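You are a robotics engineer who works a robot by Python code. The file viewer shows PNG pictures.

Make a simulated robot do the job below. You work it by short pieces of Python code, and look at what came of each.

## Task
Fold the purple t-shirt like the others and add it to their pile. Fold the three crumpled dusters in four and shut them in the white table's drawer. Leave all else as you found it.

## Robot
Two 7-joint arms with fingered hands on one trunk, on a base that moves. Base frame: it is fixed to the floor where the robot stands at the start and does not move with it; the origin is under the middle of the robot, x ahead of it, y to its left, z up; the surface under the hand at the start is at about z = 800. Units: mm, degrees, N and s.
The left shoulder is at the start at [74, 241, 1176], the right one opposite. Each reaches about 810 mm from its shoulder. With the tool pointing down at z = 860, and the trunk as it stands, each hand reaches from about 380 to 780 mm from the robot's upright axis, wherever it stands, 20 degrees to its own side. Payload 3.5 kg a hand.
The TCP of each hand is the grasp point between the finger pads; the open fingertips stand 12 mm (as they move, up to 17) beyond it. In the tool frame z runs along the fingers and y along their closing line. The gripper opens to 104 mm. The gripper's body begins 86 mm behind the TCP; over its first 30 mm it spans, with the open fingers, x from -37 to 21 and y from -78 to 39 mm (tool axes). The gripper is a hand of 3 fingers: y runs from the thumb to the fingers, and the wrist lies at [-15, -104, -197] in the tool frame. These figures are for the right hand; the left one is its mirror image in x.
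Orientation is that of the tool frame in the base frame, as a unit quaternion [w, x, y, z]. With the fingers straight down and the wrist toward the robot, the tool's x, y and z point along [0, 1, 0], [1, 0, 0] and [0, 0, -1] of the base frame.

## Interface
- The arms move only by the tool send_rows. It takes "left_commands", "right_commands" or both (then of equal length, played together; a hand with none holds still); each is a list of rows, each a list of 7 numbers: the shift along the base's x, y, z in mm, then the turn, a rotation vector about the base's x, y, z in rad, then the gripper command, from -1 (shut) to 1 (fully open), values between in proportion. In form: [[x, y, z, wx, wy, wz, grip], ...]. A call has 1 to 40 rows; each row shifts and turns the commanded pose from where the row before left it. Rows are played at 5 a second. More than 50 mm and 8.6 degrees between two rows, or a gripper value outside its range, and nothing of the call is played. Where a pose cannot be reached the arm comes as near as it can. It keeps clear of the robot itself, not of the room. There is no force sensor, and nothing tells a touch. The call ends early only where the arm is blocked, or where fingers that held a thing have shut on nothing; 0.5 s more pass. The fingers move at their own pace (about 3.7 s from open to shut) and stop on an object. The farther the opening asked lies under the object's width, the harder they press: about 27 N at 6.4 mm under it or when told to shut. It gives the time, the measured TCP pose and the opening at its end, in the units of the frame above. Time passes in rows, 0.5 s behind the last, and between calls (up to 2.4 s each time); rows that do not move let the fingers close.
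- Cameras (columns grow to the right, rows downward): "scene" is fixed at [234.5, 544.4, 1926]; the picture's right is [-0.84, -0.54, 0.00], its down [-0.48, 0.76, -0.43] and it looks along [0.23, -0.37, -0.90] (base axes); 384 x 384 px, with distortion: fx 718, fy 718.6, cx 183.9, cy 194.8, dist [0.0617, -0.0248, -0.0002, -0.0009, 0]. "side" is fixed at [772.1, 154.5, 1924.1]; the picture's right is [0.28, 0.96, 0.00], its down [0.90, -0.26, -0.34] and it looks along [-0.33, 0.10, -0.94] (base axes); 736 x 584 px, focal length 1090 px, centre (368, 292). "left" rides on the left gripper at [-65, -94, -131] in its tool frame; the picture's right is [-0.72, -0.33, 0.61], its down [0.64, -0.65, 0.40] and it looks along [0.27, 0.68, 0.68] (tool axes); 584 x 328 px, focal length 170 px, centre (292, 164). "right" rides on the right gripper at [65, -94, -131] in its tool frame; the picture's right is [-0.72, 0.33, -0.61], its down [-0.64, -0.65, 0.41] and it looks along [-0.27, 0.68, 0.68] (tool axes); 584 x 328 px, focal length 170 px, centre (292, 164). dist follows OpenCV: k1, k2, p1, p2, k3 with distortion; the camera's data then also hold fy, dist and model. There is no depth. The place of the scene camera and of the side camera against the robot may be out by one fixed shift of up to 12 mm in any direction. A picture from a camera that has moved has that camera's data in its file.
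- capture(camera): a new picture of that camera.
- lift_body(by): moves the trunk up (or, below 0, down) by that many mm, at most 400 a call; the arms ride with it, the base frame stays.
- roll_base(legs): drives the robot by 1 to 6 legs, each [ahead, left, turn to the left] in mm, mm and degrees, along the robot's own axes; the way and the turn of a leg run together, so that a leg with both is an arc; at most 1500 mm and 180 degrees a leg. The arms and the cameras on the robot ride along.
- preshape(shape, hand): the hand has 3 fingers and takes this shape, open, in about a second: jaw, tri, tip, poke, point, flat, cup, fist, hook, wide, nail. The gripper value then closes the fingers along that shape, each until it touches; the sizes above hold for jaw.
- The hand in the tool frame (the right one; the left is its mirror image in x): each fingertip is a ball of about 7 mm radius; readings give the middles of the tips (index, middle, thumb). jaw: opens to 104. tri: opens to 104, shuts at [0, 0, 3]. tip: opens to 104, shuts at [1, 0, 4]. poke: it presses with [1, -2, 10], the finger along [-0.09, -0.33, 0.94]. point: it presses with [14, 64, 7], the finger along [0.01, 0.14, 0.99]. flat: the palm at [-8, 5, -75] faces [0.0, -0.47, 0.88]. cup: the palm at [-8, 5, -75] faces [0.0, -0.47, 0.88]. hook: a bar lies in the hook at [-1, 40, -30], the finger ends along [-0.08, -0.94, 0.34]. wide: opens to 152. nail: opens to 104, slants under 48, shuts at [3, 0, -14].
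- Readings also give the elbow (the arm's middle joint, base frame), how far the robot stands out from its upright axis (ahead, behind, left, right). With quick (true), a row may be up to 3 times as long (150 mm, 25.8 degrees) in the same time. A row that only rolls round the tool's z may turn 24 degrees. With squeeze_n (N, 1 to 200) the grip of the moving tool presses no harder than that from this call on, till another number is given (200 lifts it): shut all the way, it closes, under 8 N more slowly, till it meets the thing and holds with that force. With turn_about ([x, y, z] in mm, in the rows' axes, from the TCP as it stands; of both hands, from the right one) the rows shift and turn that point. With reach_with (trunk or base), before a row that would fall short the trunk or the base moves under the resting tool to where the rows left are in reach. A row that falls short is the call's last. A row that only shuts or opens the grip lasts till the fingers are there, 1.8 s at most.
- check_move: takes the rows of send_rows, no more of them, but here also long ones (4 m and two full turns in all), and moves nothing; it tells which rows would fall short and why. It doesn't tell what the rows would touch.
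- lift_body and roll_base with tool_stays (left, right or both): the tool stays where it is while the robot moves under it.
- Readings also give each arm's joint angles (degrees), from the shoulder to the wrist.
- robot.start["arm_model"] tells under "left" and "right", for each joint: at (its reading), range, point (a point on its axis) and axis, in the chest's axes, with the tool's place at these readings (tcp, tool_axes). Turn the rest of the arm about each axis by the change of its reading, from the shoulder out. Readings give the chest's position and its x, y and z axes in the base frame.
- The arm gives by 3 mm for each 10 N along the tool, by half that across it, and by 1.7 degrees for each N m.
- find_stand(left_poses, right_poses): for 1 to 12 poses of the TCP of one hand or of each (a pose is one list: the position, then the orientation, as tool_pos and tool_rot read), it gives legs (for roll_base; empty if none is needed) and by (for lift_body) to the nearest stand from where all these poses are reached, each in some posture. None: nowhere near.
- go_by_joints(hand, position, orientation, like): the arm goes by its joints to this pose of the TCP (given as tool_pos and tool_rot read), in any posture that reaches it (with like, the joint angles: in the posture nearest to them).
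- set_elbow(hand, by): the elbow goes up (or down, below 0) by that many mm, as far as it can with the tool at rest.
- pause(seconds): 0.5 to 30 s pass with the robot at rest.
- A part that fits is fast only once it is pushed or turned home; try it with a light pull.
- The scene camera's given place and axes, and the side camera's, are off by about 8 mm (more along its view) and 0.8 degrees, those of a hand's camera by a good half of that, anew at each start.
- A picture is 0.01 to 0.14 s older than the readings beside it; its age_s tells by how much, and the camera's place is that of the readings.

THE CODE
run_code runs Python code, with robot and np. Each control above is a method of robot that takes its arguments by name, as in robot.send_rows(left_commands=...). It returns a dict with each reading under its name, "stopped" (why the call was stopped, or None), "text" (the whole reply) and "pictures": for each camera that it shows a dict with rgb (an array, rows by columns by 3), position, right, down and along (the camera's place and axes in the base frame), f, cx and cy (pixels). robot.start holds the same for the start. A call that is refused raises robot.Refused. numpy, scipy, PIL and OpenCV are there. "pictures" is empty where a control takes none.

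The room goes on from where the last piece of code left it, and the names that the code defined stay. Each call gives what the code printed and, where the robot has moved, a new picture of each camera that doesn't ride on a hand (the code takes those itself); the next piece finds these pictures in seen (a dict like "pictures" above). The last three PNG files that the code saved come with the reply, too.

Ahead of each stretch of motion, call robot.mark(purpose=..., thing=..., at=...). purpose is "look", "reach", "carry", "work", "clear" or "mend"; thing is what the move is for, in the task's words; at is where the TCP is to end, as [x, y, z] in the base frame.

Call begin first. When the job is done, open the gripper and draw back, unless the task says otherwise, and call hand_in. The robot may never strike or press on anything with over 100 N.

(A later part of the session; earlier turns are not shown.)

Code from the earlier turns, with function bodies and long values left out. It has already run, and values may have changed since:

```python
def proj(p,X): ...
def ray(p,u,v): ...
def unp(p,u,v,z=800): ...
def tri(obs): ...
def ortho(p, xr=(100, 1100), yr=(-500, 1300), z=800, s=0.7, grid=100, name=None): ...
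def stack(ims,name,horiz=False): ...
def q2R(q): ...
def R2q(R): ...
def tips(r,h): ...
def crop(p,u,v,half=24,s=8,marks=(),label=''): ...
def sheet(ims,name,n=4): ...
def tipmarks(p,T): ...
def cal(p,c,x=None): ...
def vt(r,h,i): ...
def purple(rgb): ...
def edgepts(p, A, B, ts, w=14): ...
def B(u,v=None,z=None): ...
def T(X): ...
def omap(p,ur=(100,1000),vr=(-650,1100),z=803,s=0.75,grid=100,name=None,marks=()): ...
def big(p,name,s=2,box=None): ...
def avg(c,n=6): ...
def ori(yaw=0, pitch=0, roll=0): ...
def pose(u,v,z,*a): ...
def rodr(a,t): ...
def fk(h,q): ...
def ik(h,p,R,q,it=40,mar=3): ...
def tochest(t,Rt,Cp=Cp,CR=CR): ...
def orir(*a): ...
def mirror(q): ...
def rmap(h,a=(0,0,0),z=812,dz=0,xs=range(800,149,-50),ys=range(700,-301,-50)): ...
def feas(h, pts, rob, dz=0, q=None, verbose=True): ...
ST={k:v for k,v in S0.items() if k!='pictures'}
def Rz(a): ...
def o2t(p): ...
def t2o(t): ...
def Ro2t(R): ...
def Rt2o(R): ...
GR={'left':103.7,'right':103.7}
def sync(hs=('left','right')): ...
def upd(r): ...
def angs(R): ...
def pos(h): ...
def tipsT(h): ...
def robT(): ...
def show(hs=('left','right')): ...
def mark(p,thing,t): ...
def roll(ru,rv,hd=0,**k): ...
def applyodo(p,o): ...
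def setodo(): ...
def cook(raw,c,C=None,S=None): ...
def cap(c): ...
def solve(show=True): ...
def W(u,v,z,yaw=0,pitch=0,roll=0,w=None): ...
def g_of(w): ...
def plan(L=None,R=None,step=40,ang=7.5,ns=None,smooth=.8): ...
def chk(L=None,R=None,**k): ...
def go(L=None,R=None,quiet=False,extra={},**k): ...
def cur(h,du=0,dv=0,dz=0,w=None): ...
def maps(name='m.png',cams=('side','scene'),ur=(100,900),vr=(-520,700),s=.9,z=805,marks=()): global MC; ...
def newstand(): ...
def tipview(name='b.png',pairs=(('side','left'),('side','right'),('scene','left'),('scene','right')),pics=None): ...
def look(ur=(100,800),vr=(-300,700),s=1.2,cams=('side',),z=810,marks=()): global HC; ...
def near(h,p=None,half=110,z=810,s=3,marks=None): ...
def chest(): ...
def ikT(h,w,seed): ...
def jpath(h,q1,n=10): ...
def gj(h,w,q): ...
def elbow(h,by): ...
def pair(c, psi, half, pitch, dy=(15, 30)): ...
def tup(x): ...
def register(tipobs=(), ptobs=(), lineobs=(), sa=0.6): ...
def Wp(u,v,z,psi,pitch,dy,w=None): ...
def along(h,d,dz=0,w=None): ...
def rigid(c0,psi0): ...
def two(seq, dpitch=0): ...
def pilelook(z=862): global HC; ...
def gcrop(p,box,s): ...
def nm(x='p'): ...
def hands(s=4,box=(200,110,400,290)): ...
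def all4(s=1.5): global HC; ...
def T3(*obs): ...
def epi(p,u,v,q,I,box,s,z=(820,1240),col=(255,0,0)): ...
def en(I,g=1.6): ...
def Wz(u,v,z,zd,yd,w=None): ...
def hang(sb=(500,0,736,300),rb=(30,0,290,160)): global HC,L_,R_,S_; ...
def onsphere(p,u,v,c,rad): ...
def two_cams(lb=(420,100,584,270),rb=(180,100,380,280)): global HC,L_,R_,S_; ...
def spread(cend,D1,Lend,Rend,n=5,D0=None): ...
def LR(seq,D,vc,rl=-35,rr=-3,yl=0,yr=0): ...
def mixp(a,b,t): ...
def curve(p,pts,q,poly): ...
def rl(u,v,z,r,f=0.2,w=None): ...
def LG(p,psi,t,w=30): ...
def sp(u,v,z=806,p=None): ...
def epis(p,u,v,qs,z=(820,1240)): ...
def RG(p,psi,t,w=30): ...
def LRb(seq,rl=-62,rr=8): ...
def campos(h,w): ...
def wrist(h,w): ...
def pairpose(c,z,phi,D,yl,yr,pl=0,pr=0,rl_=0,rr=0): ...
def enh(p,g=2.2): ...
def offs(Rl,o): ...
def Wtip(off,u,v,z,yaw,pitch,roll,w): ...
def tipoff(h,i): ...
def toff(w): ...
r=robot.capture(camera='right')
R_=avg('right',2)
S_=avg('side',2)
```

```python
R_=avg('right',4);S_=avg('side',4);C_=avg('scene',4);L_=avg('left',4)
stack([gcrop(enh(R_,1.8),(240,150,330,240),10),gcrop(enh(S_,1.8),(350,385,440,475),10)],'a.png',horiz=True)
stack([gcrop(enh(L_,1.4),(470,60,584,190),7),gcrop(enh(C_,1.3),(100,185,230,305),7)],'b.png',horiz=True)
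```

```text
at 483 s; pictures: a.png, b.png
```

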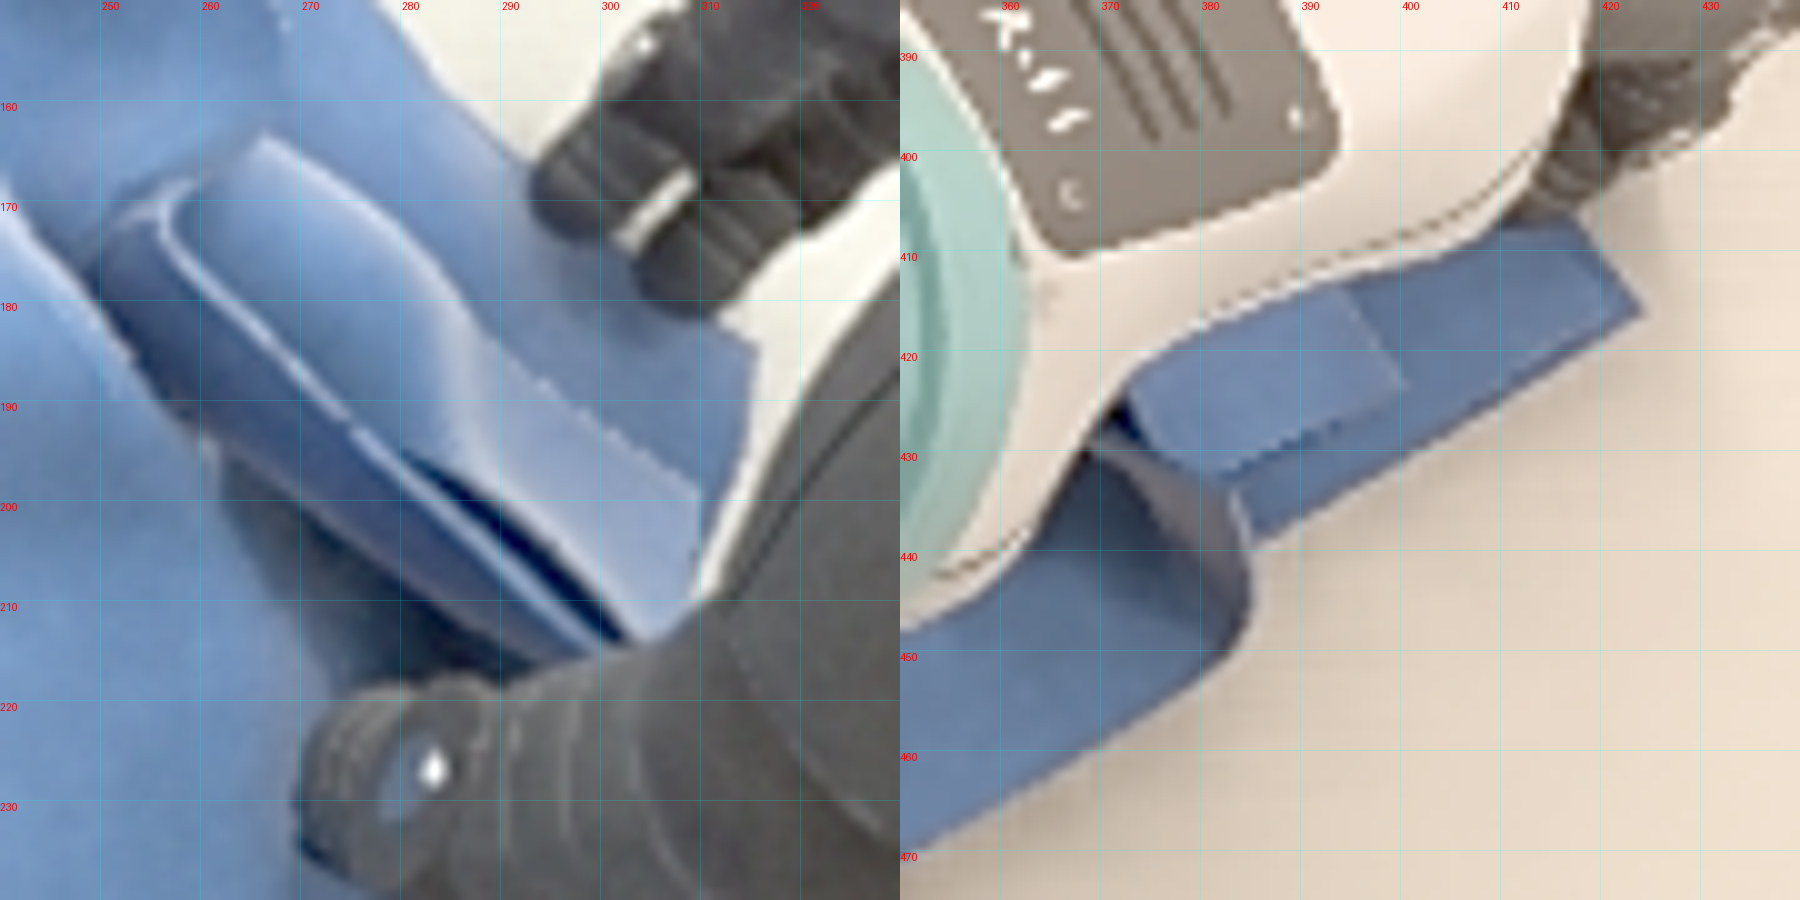

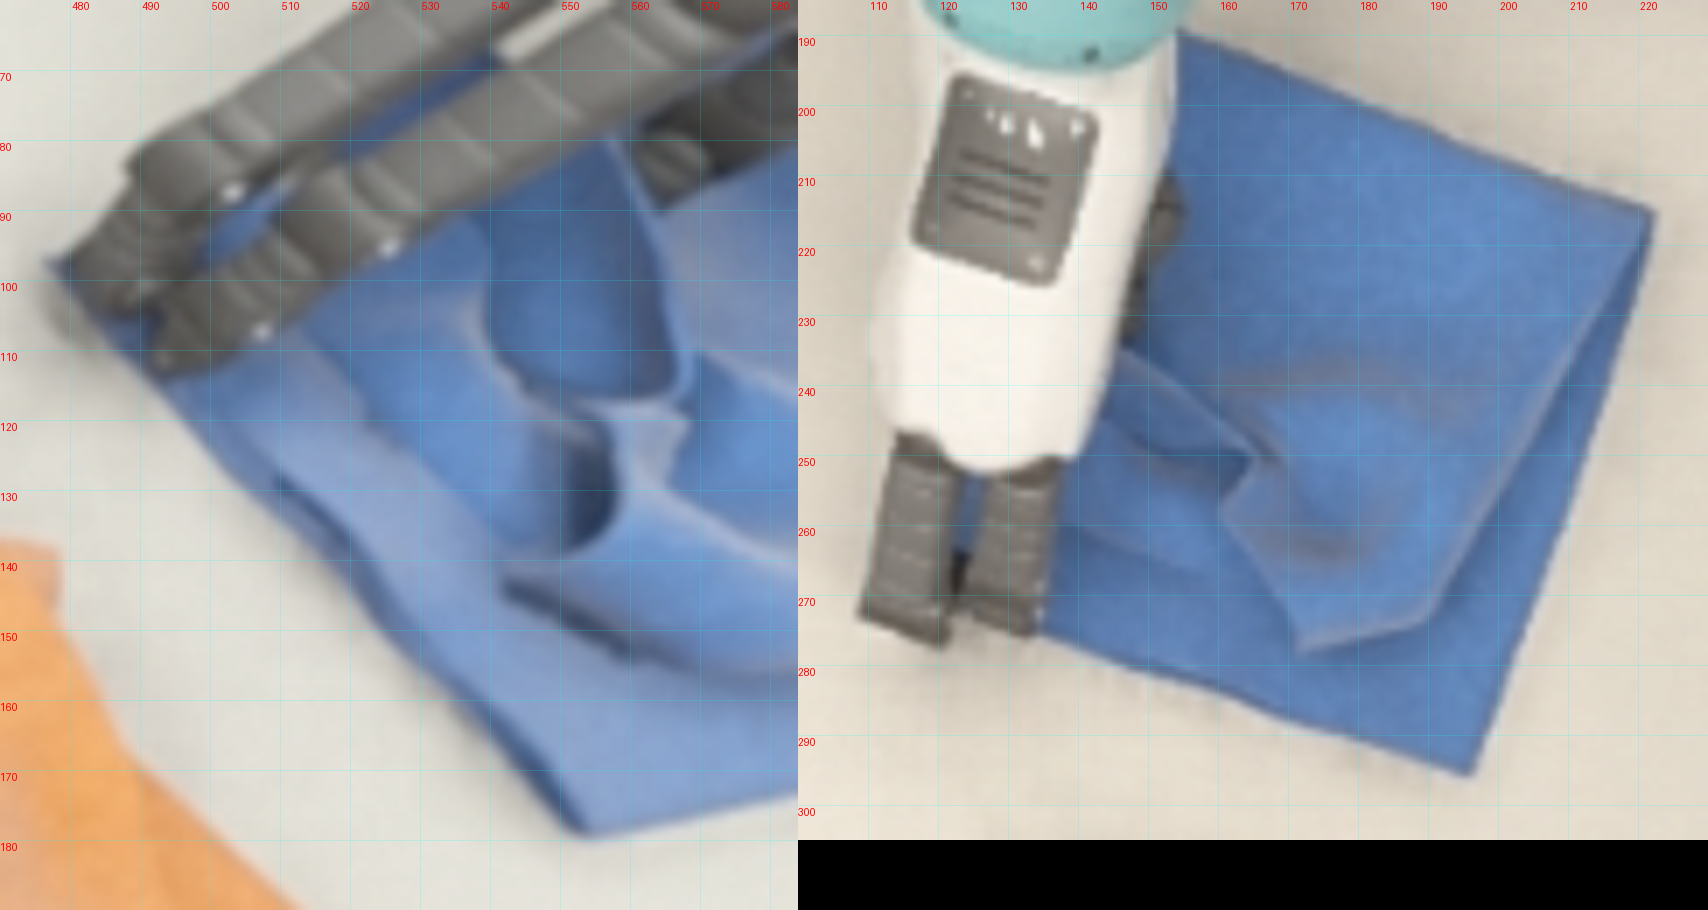

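```python
curve(R_,[(257,174),(265,183),(275,193),(283,200),(291,207),(299,214)],L_,[(566,117),(567.5,113),(566,105),(564,95),(560,85),(557,78),(552,65)])
print(T3((S_,400.5,423.5),(R_,310,199.5)))
print(T3((S_,424,416),(R_,316,184.5)))
print('near corner',T3((S_,365.5,335),(R_,260,125),(C_,171.5,278)))
for n,p in dict(fold_far=(295,493),base_near=(355,301.5)).items(): print(n,np.round(T(unp(S_,*p,806))))
print('fold near',np.round(T(unp(C_,222.5,215,806))), 'base near', np.round(T(unp(C_,196,295.5,805))))
```

```text
(257, 174) [508.1 108.  822.3] 0.0 566.2 116.6
(265, 183) [517.7 104.  825.6] 0.0 566.7 108.6
(275, 193) [529.  100.7 828.5] 0.1 565.0 100.2
(283, 200) [537.6  98.9 830.9] 0.1 563.4 93.6
(291, 207) [546.2  97.4 832.8] 0.0 561.1 87.8
(299, 214) [555.   95.9 834.6] 0.1 558.7 81.9
[(400.5, 423.5), (310, 199.5)] [577. 137. 809.] [1. 1.] dist to left TCP 367.0
[576.55454958 136.87409332 809.15030528]
[(424, 416), (316, 184.5)] [580. 163. 806.] [0.2 0.2] dist to left TCP 344.0
[579.99145311 163.42396362 805.802059  ]
[(365.5, 335), (260, 125), (171.5, 278)] [480. 150. 827.] [2.  1.8 1.5] dist to left TCP 330.0
near corner [479.79025868 150.34612336 826.60764926]
fold_far [588.   9. 806.]
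base_near [434. 159. 806.]
fold near [442.  10. 806.] base near [434. 158. 805.]
at 483 s; pictures: none, as the robot has not moved
```

```python
go(None,[W(549,120,827,91,0,0,w=66),W(549,98,827,88,2,0,w=20),W(549,97,827,88,3,0,w=0),W(549,97,827,88,3,0,w=0)],ns=[2,7,4,1],smooth=0)
print(tipsT('right'))
R_=avg('right',2);S_=avg('side',2)
stack([gcrop(enh(R_,1.5),(200,110,370,290),5),gcrop(enh(S_,1.5),(280,320,450,500),5)],'a.png',horiz=True)
```

```text
t 486.2 stopped None rob [-113.1  118.5   20.9] chest z 1178.3
  right [550.8  95.2 826.9] [88.   2.9 -0.1] w 0.0 err [ 1.8 -1.8 -0.1] tipz [822.4 822.1 821.6] q [ 68  35 -58  52  99 -65 -66]
[[543.56712788  99.79329428 822.39186651]
 [562.33599077  98.55209337 822.11043074]
 [550.18657455  85.87548426 821.62538751]]
at 487 s; pictures: scene, side, a.png
```

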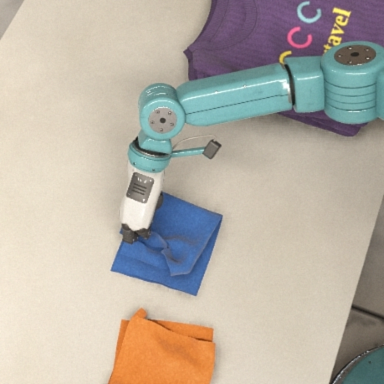

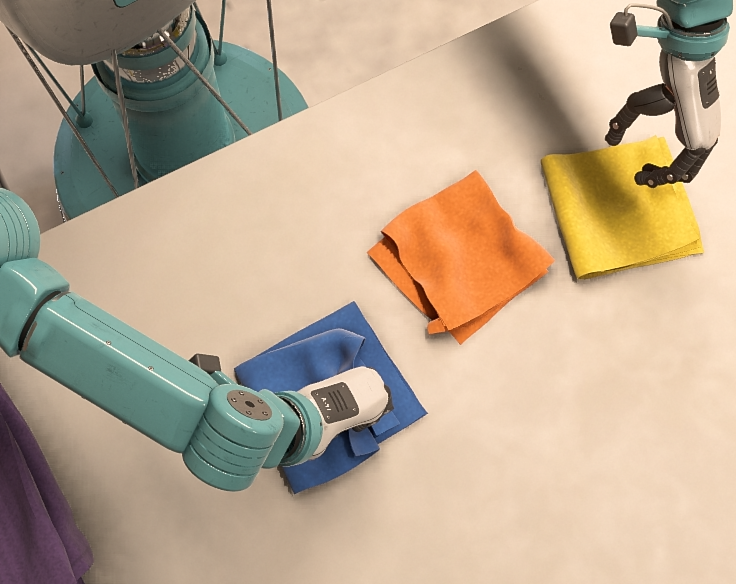

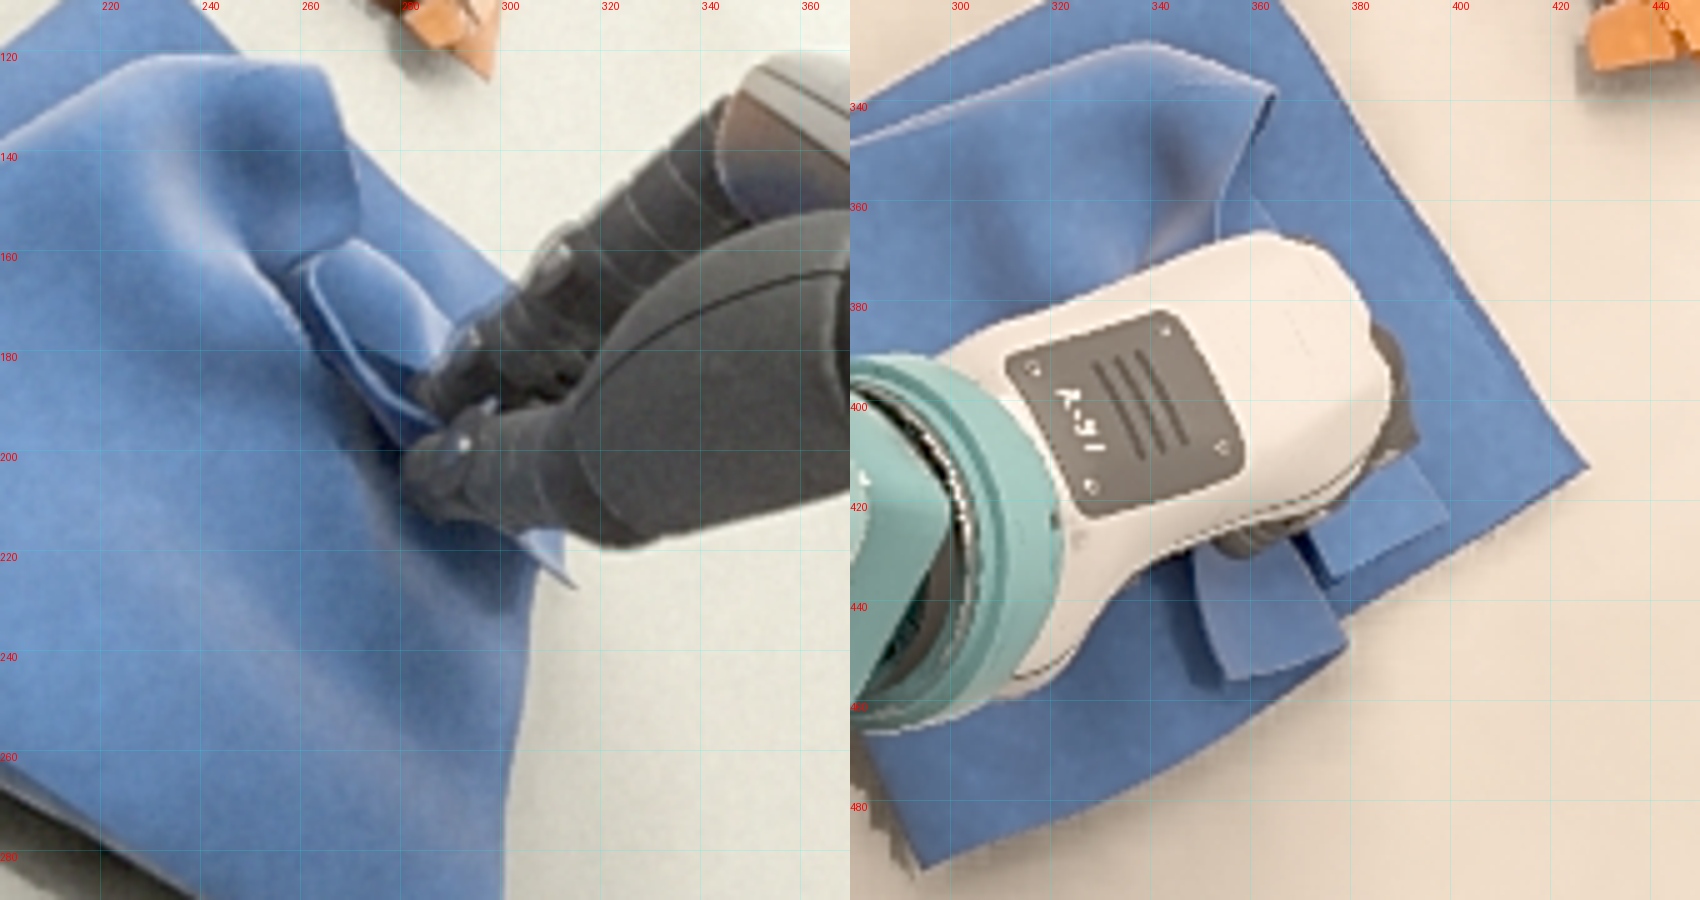

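```python
go(None,[W(548,110,840,88,-8,0,w=0),W(546,130,838,88,-18,0,w=0),W(545,142,828,88,-26,0,w=0)],ns=[3,3,3])
print(tipsT('right'))
R_=avg('right',2);S_=avg('side',2)
stack([gcrop(enh(R_,1.5),(200,110,370,290),5),gcrop(enh(S_,1.5),(280,320,450,500),5)],'a.png',horiz=True)
```

```text
t 489.3 stopped None rob [-113.1  118.5   20.9] chest z 1178.3
  right [546.8 139.5 828. ] [ 87.8 -25.8   0.2] w 0.0 err [ 1.8 -2.5  0. ] tipz [824.  823.8 828.6] q [ 82  12 -73  29  80 -76 -53]
[[541.23585823 139.46537786 824.0398132 ]
 [556.62922935 139.02383641 823.79657159]
 [547.38465626 129.46437409 828.63026049]]
at 490 s; pictures: scene, side, a.png
```

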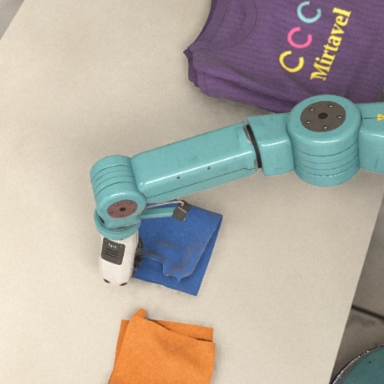

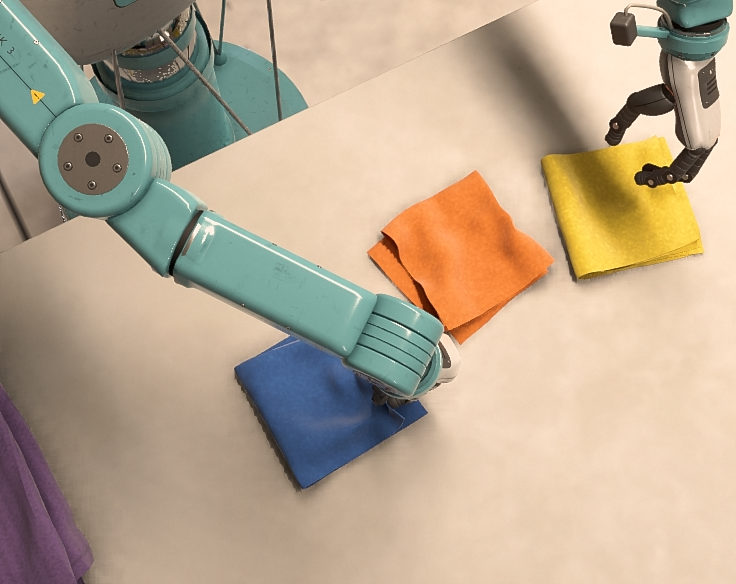

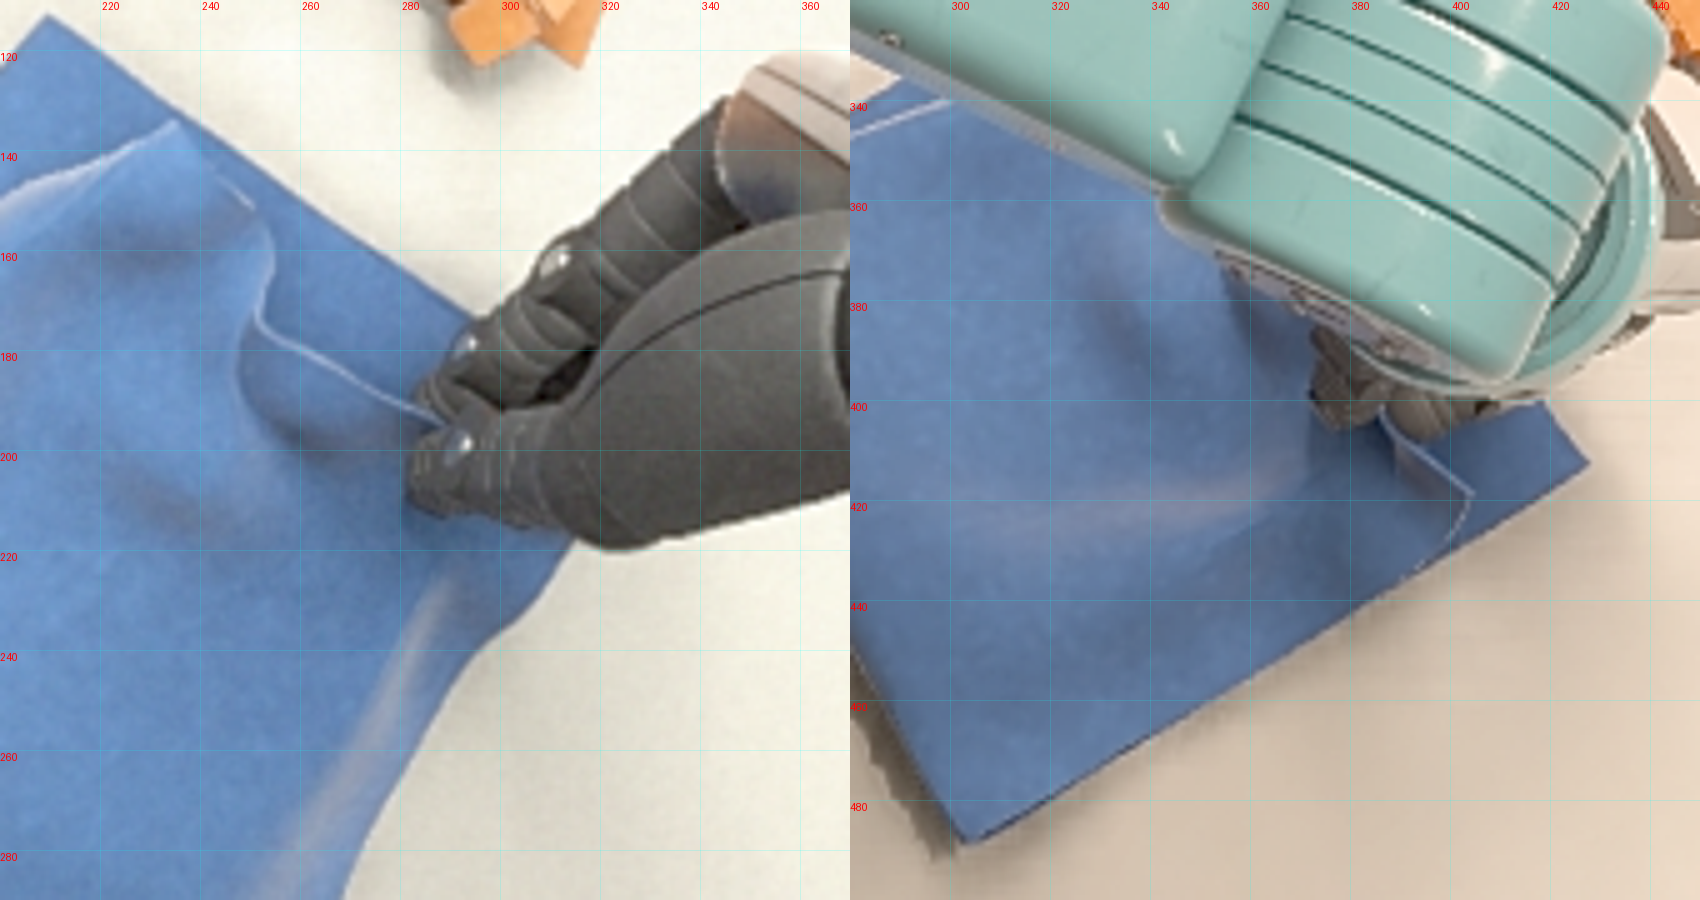

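```python
mark('clear','blue duster: let go of the second fold',(480,-40,930))
go(None,[W(545,153,830,88,-20,0,w=20),W(545,180,834,88,-12,0,w=26),W(542,182,875,86,-8,0,w=28),W(450,-40,935,45,0,0,w=40)],ns=[5,4,2,8])
S_=avg('side',3); R_=avg('right',3); C_=avg('scene',3)
a=omap(S_,(380,640),(-40,240),808,3,50); b=omap(R_,(380,640),(-40,240),808,3,50)
stack([a,b],'b.png',horiz=True)
```

```text
t 494.0 stopped None rob [-113.1  118.5   20.9] chest z 1178.1
  right [451.6 -42.  934.7] [45.  -0.1  0.2] w 40.6 err [ 1.6 -2.  -0.3] tipz [931.  931.1 932.3] q [ 64  82 -61 117  77 -50  12]
at 494 s; pictures: scene, side, b.png
```

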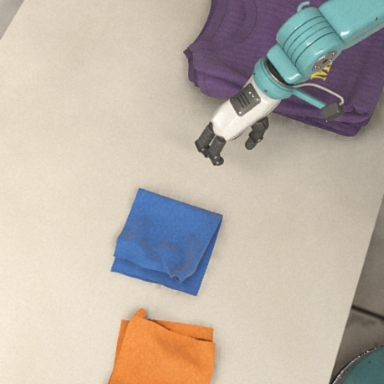

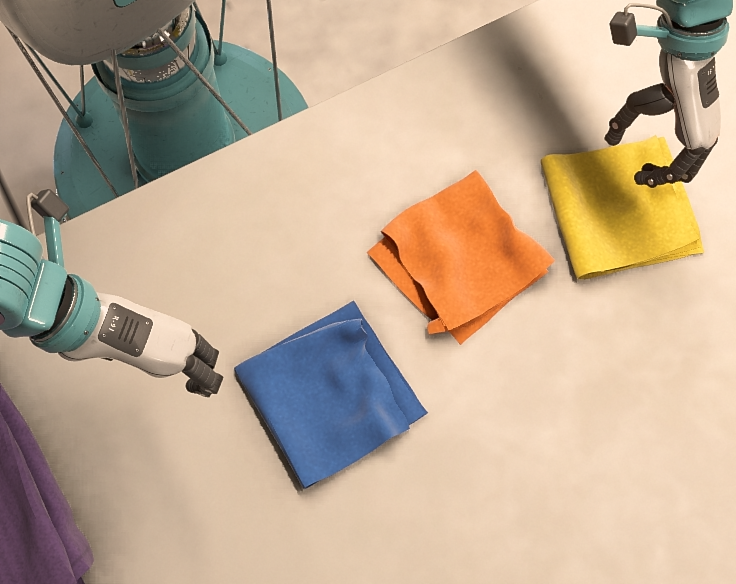

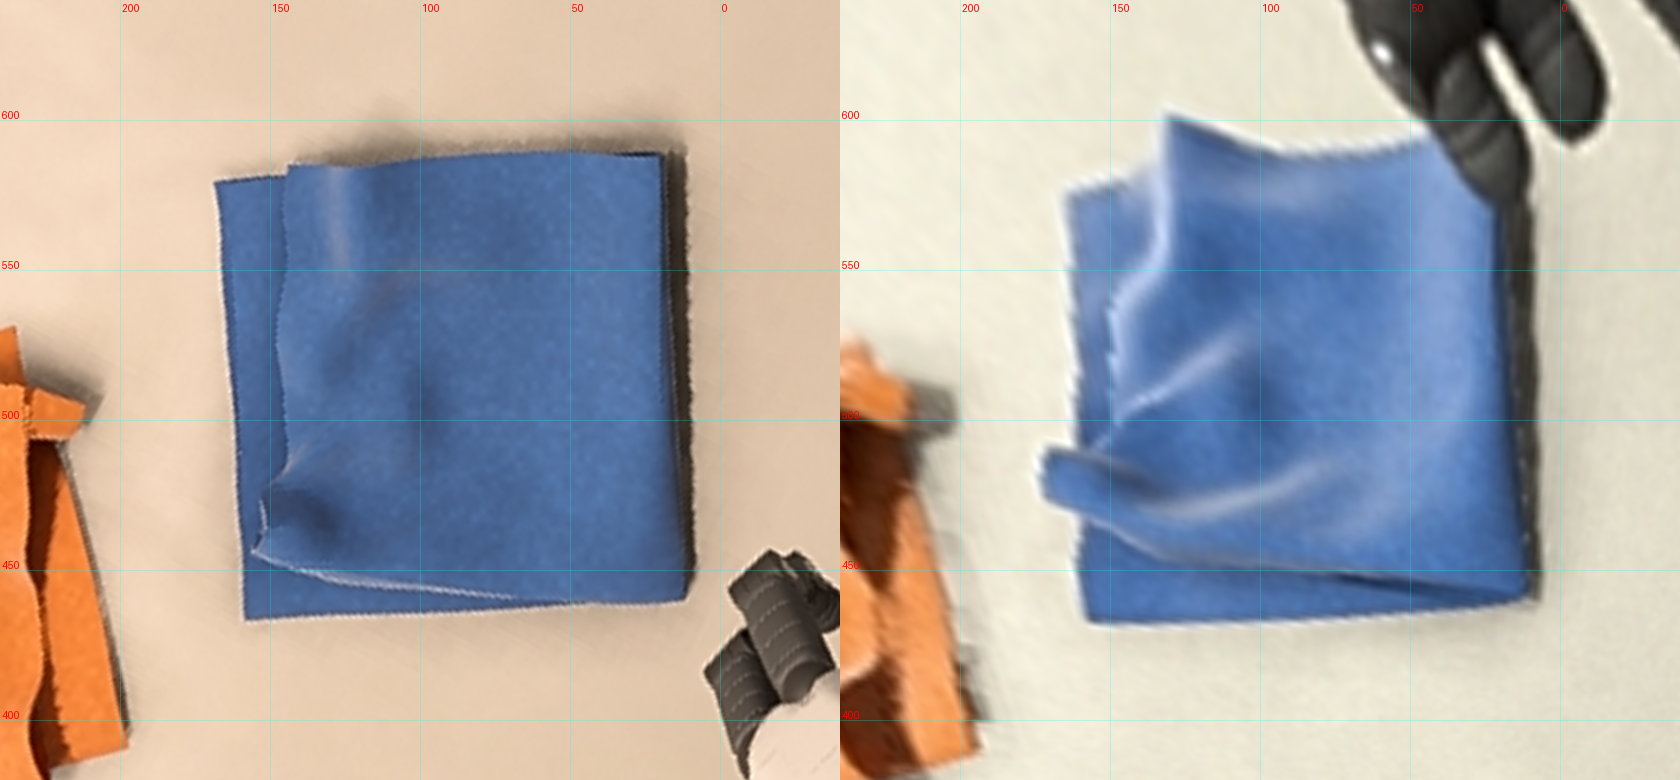

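```python
Lw=[W(300,520,905,15,0,-8,w=44),W(110,545,870,5,20,0,w=48)]
Lw2=[W(70,550,790,0,35,0,w=48)]
chk(Lw+Lw2,None)
print(wrist('left',Lw[1]),campos('left',Lw[1]),wrist('left',Lw2[0]),campos('left',Lw2[0]))
print(ST['stands out'],ST['trunk travel left (down, up)'])
```

```text
13 rows: every row is in reach
[ -55.78505876  545.55298434 1019.54935139] [-16.96400015 468.64379987 960.94983985] [-128.18637057  565.          891.72100334] [-82.13880533 485.         843.39273278]
[730.0, 240.0, 390.0, 600.0] [-272.0, 482.0]
at 494 s; pictures: scene, side
```

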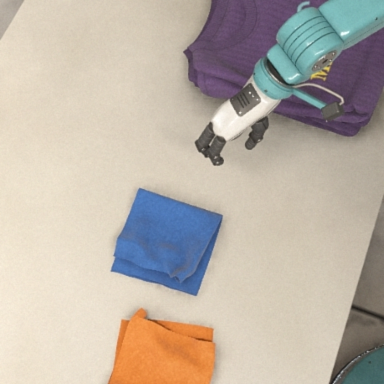

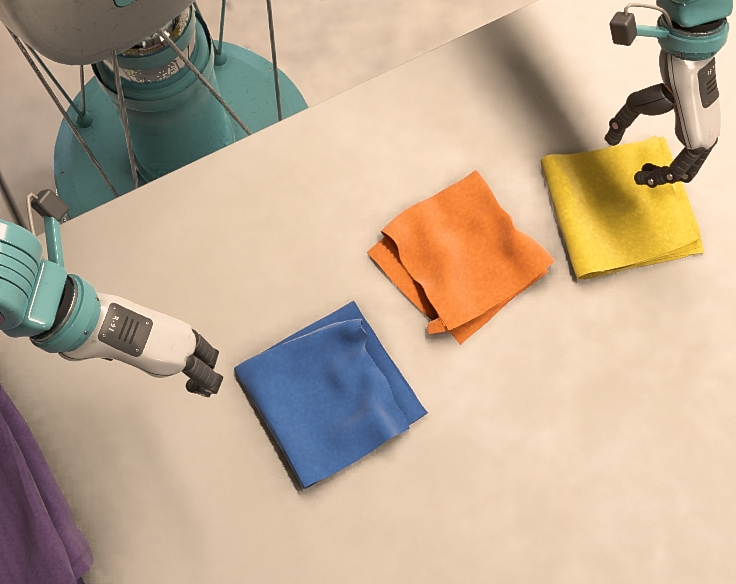

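```python
mark('reach','drawer handle',(150,550,735))
go(Lw,None,ns=[6,6])
D1=avg('left',4)
gcrop(D1,(0,0,584,328),2.5 if False else 3).save('a.png')
```

```text
t 497.1 stopped None rob [-113.1  118.5   20.9] chest z 1178.5
  left [109.7 545.1 870.5] [ 5. 20. -0.] w 47.7 err [-0.3  0.1  0.5] tipz [876.7 877.5 857.5] q [ 58 100 -98 141 -28 -30 101]
at 497 s; pictures: scene, side, a.png
```

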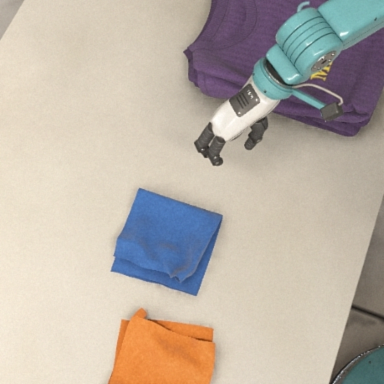

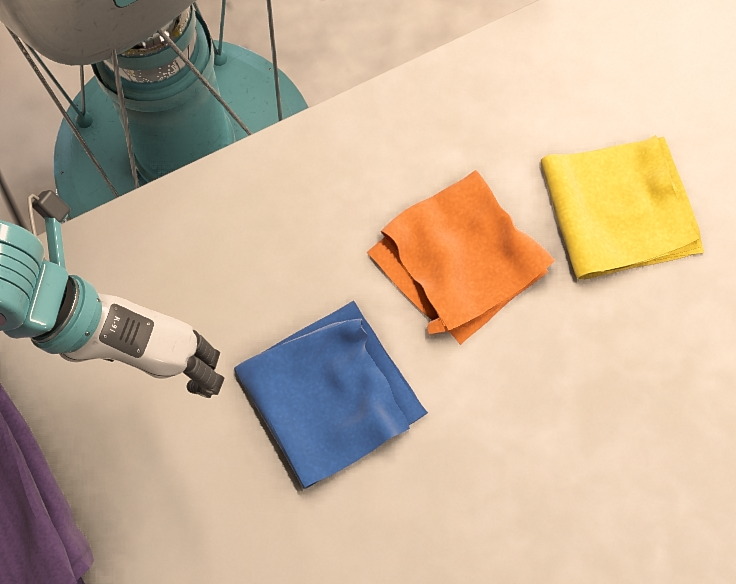

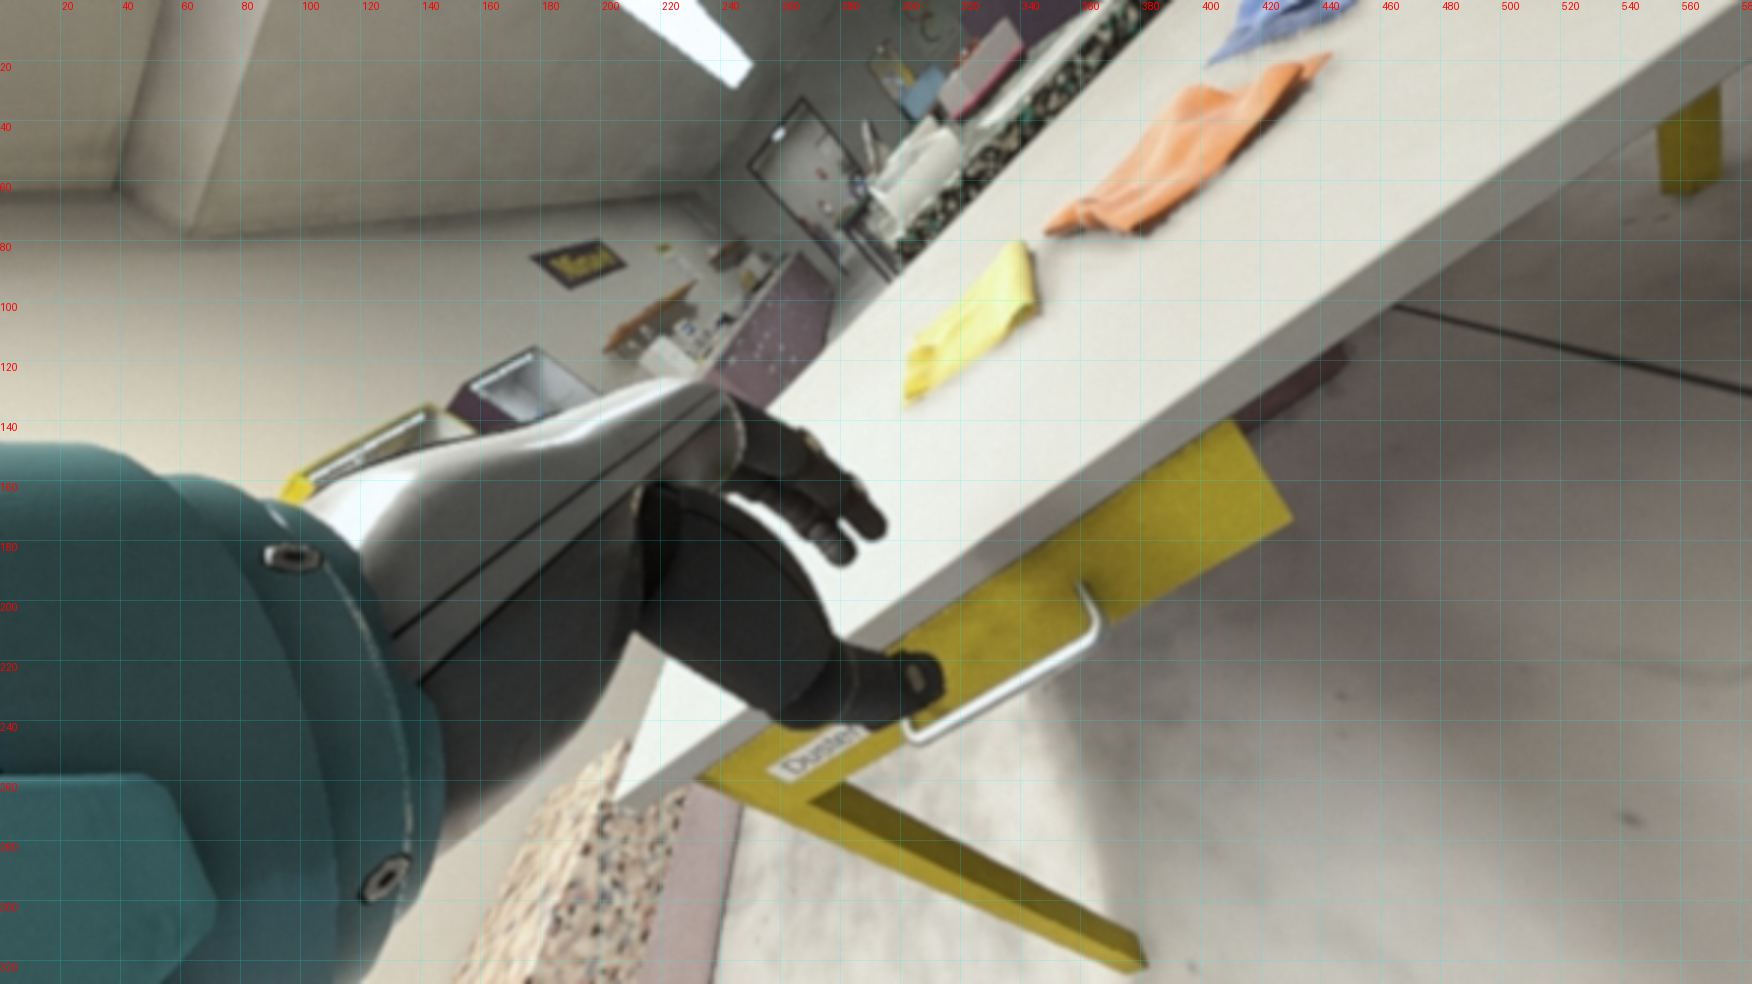

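```python
def onU(p,x,y,u0):
    a=T(unp(p,x,y,700)); b=T(unp(p,x,y,500)); t=(u0-a[0])/(b[0]-a[0]); return a+t*(b-a)
for n,q in dict(edge_top=(400,131),edge_bot=(400,145),front_tr=(410,139),front_br=(431,173),root_r=(360,195),leg_top=(232,259),front_bl=(268,267)).items():
    print(n,np.round(onU(D1,*q,198)),np.round(onU(D1,*q,210)))
for n,q in dict(bar_r=(365,212),bar_l=(304,247)).items():
    print(n,[np.round(onU(D1,*q,u0)) for u0 in (145,155,165)])
```

```text
edge_top [198. 408. 794.] [210. 404. 785.]
edge_bot [198. 417. 773.] [210. 415. 763.]
front_tr [198. 402. 772.] [210. 399. 762.]
front_br [198. 402. 687.] [210. 399. 672.]
root_r [198. 512. 730.] [210. 515. 717.]
leg_top [198. 831. 771.] [210. 850. 760.]
front_bl [198. 800. 686.] [210. 818. 671.]
bar_r [array([145., 513., 752.]), array([155., 516., 739.]), array([165., 519., 727.])]
bar_l [array([145., 632., 752.]), array([155., 642., 739.]), array([165., 652., 726.])]
at 497 s; pictures: none, as the robot has not moved
```

```python
go([W(95,583,785,0,35,0,w=40)],None,ns=[5])
D2=avg('left',4)
gcrop(D2,(180,80,480,328),5).save('a.png')
gcrop(D1,(200,110,460,290),5).save('b.png')
```

```text
t 498.5 stopped None rob [-113.1  118.5   20.9] chest z 1178.5
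  left [ 94.9 583.4 785.3] [-0.4 35.2 -0.3] w 40.3 err [-0.1  0.4  0.3] tipz [798.1 797.3 767. ] q [  54   87 -117  112  -94  -48  157]
at 498 s; pictures: scene, side, a.png, b.png
```

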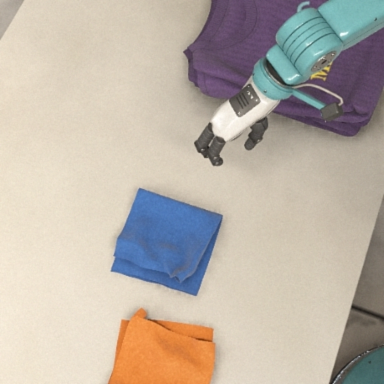

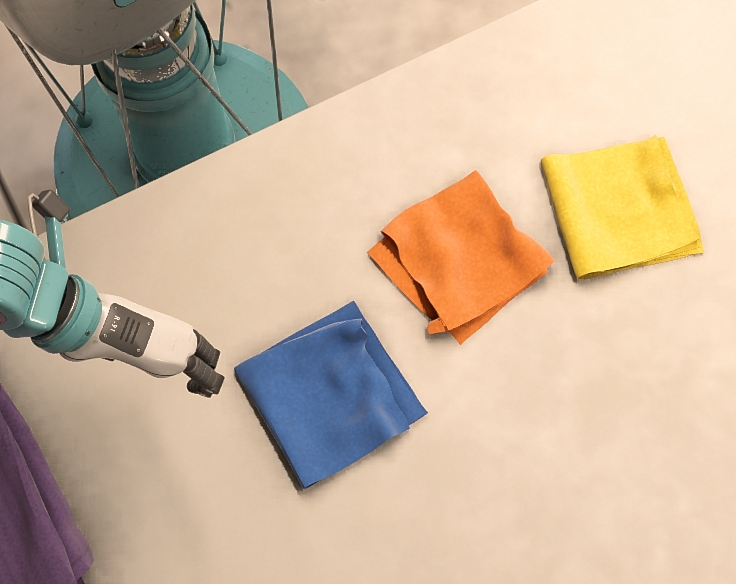

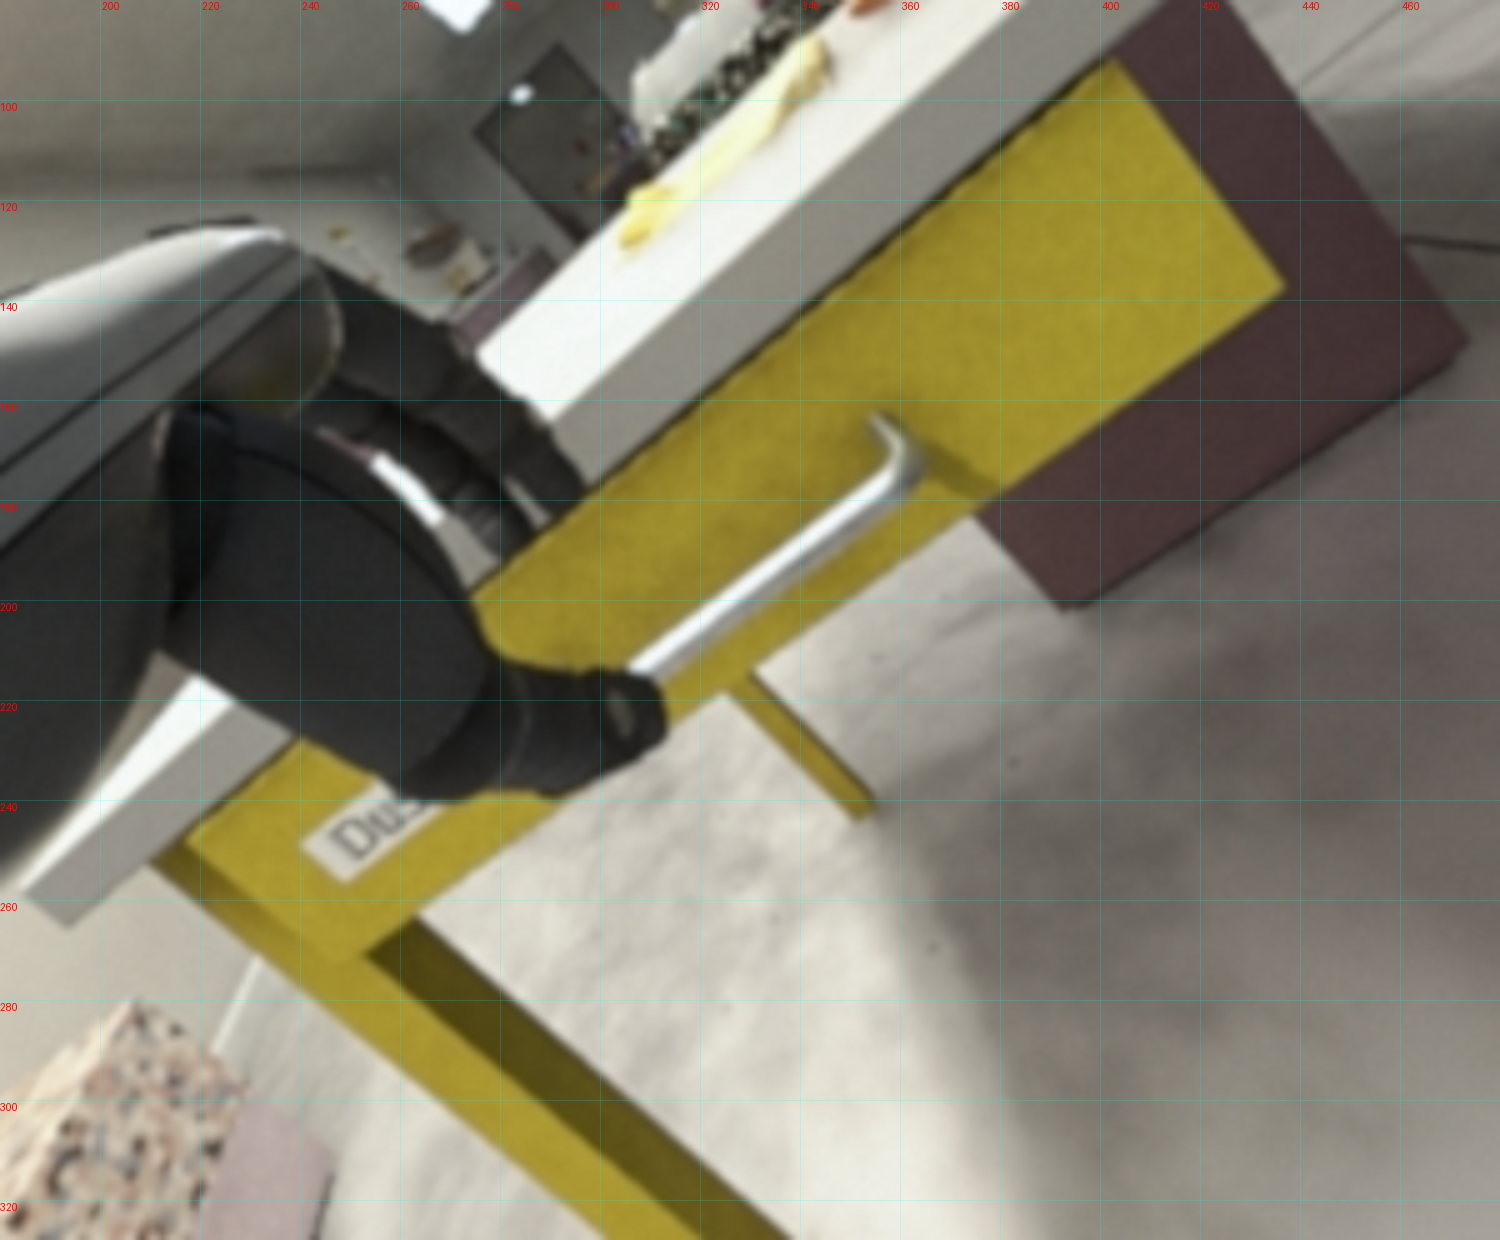

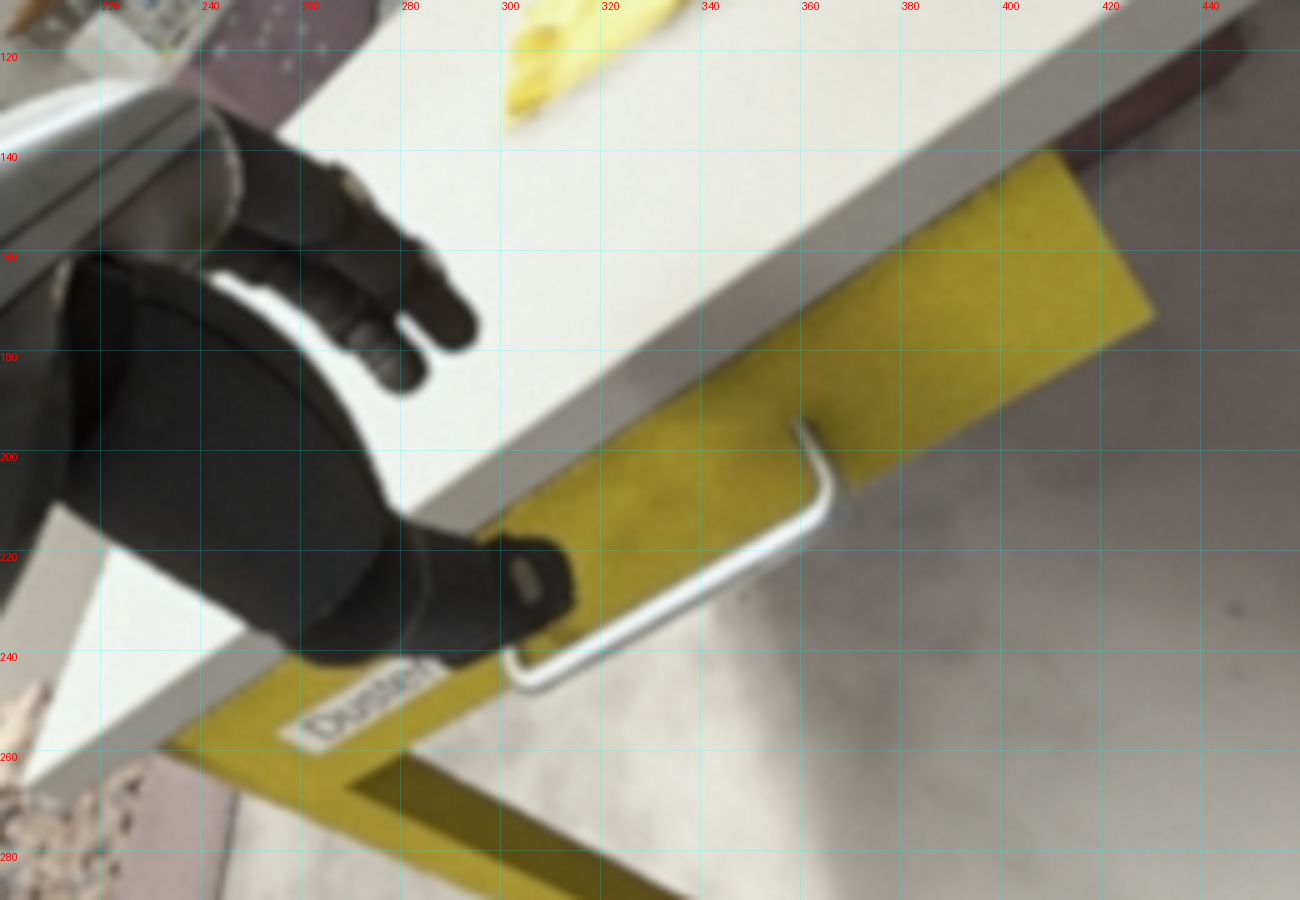

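```python
print('front br',T3((D1,431,173),(D2,437,137.5)))
print('front tr',T3((D1,410.5,138.5),(D2,402.5,91)))
print('label tl',T3((D1,255.5,256.5),(D2,240,249)))
print('label bl',T3((D1,263,261),(D2,249,256.5)))
print('root',T3((D1,360.5,194.5),(D2,355.5,164)))
print('bar'); curve(D2,[(355,180.5),(340,191.5),(325,202.5),(310,213.5)],D1,[(365,212),(361,214.5),(340,226.5),(320,238),(306,246.5)])
print('table edge top'); curve(D2,[(380,84),(340,120),(300,155.5)],D1,[(425,110),(400,128),(360,156.5),(320,185),(283,212)])
print('table edge bot'); curve(D2,[(400,90),(340,142.5),(300,177)],D1,[(440,117.5),(400,144.5),(360,172),(320,199),(296,215.5)])
print(ST['left_joint angles'], T(np.array(ST['left_elbow'])) , o2t(np.array(ST['left_elbow'])) )
for j in robot.start['arm_model']['left']['joints'] if 'joints' in robot.start['arm_model']['left'] else robot.start['arm_model']['left']: print(j)
```

```text
[(431, 173), (437, 137.5)] [202. 401. 682.] [0.1 0.1] dist to left TCP 236.0
front br [202.35870903 400.60039163 681.82430192]
[(410.5, 138.5), (402.5, 91)] [200. 401. 771.] [0.3 0.3] dist to left TCP 211.0
front tr [200.35390557 401.00396188 770.71093476]
[(255.5, 256.5), (240, 249)] [199. 789. 737.] [0.8 0.8] dist to left TCP 236.0
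label tl [199.22122966 788.94334866 736.75605665]
[(263, 261), (249, 256.5)] [198. 789. 713.] [0.1 0.1] dist to left TCP 241.0
label bl [198.09651423 788.50134112 712.91770031]
[(360.5, 194.5), (355.5, 164)] [200. 512. 728.] [0.9 0.9] dist to left TCP 139.0
root [200.28332044 512.21672435 728.10702286]
bar
(355, 180.5) [167.7 529.  722.8] 0.1 360.3 214.9
(340, 191.5) [167.2 556.2 723.4] 0.1 346.5 222.8
(325, 202.5) [166.8 584.6 723.8] 0.1 333.1 230.5
(310, 213.5) [166.5 614.4 724.2] 0.2 320.0 238.0
table edge top
(380, 84) [197.1 418.7 799.6] 0.4 391.7 133.9
(340, 120) [197.4 488.1 799. ] 0.2 350.3 163.4
(300, 155.5) [196.6 568.3 799. ] 0.3 311.1 191.5
table edge bot
(400, 90) [197.2 404.3 775. ] 0.1 408.3 138.9
(340, 142.5) [198.4 509.6 772.7] 0.3 347.6 180.4
(300, 177) [199.4 594.7 771.3] 0.3 309.2 206.4
[54.5, 86.7, -116.6, 112.3, -93.6, -48.3, 157.1] [-215.30333981  646.69503776 1136.        ] [-216.27063409  657.21021919 1136.        ]
at
range
point
axis
slides
tcp
tool_axes
at 498 s; pictures: none, as the robot has not moved
```

```python
am=robot.start['arm_model']['left']; print(am['range'])
Lw=[W(140,588,752,0,44,0,w=27),W(169.5,588,722,0,45,0,w=27),W(50,588,722,0,45,0,w=0),W(-75,588,722,0,45,0,w=0)]
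chk(Lw,None,ns=[3,3,8,8])
feas('left',[(169.5,588,722,0,45,0),(50,588,722,0,45,0),(-75,588,722,0,45,0)],robT(),q=np.array(ST['left_joint angles']))
feas('left',[(95,583,785,0,35,0),(169.5,588,722,0,45,0),(50,588,722,0,45,0),(-75,588,722,0,45,0)],robT(),q=np.array([-23,43,-9,101,19,16,14.]))
```

```text
[[-66.0, 170.0], [-23.0, 147.0], [-147.0, 147.0], [2.0, 144.0], [-164.0, 164.0], [-115.0, 115.0], [-172.0, 172.0]]
22 rows: every row is in reach
left (169.5, 588, 722, 0, 45, 0) err 0.0 [  66.   57. -141.   87.  -81.  -74.  165.]
left (50, 588, 722, 0, 45, 0) err 0.0 [  55.   65. -144.   89.  -90.  -86.  164.]
left (-75, 588, 722, 0, 45, 0) err 0.1 [  37.   67. -144.   80.  -94. -103.  167.]
left (95, 583, 785, 0, 35, 0) err 0.0 [-43.  77.  -9. 113.  76.  33. -21.]
left (169.5, 588, 722, 0, 45, 0) err 0.1 [ -4.  56. -36.  87.  49.  35.  -2.]
left (50, 588, 722, 0, 45, 0) err 0.1 [-25.  64. -33.  89.  51.  54.  -4.]
left (-75, 588, 722, 0, 45, 0) err 0.1 [-39.  66. -34.  80.  50.  74.  -2.]
at 498 s; pictures: scene, side
```

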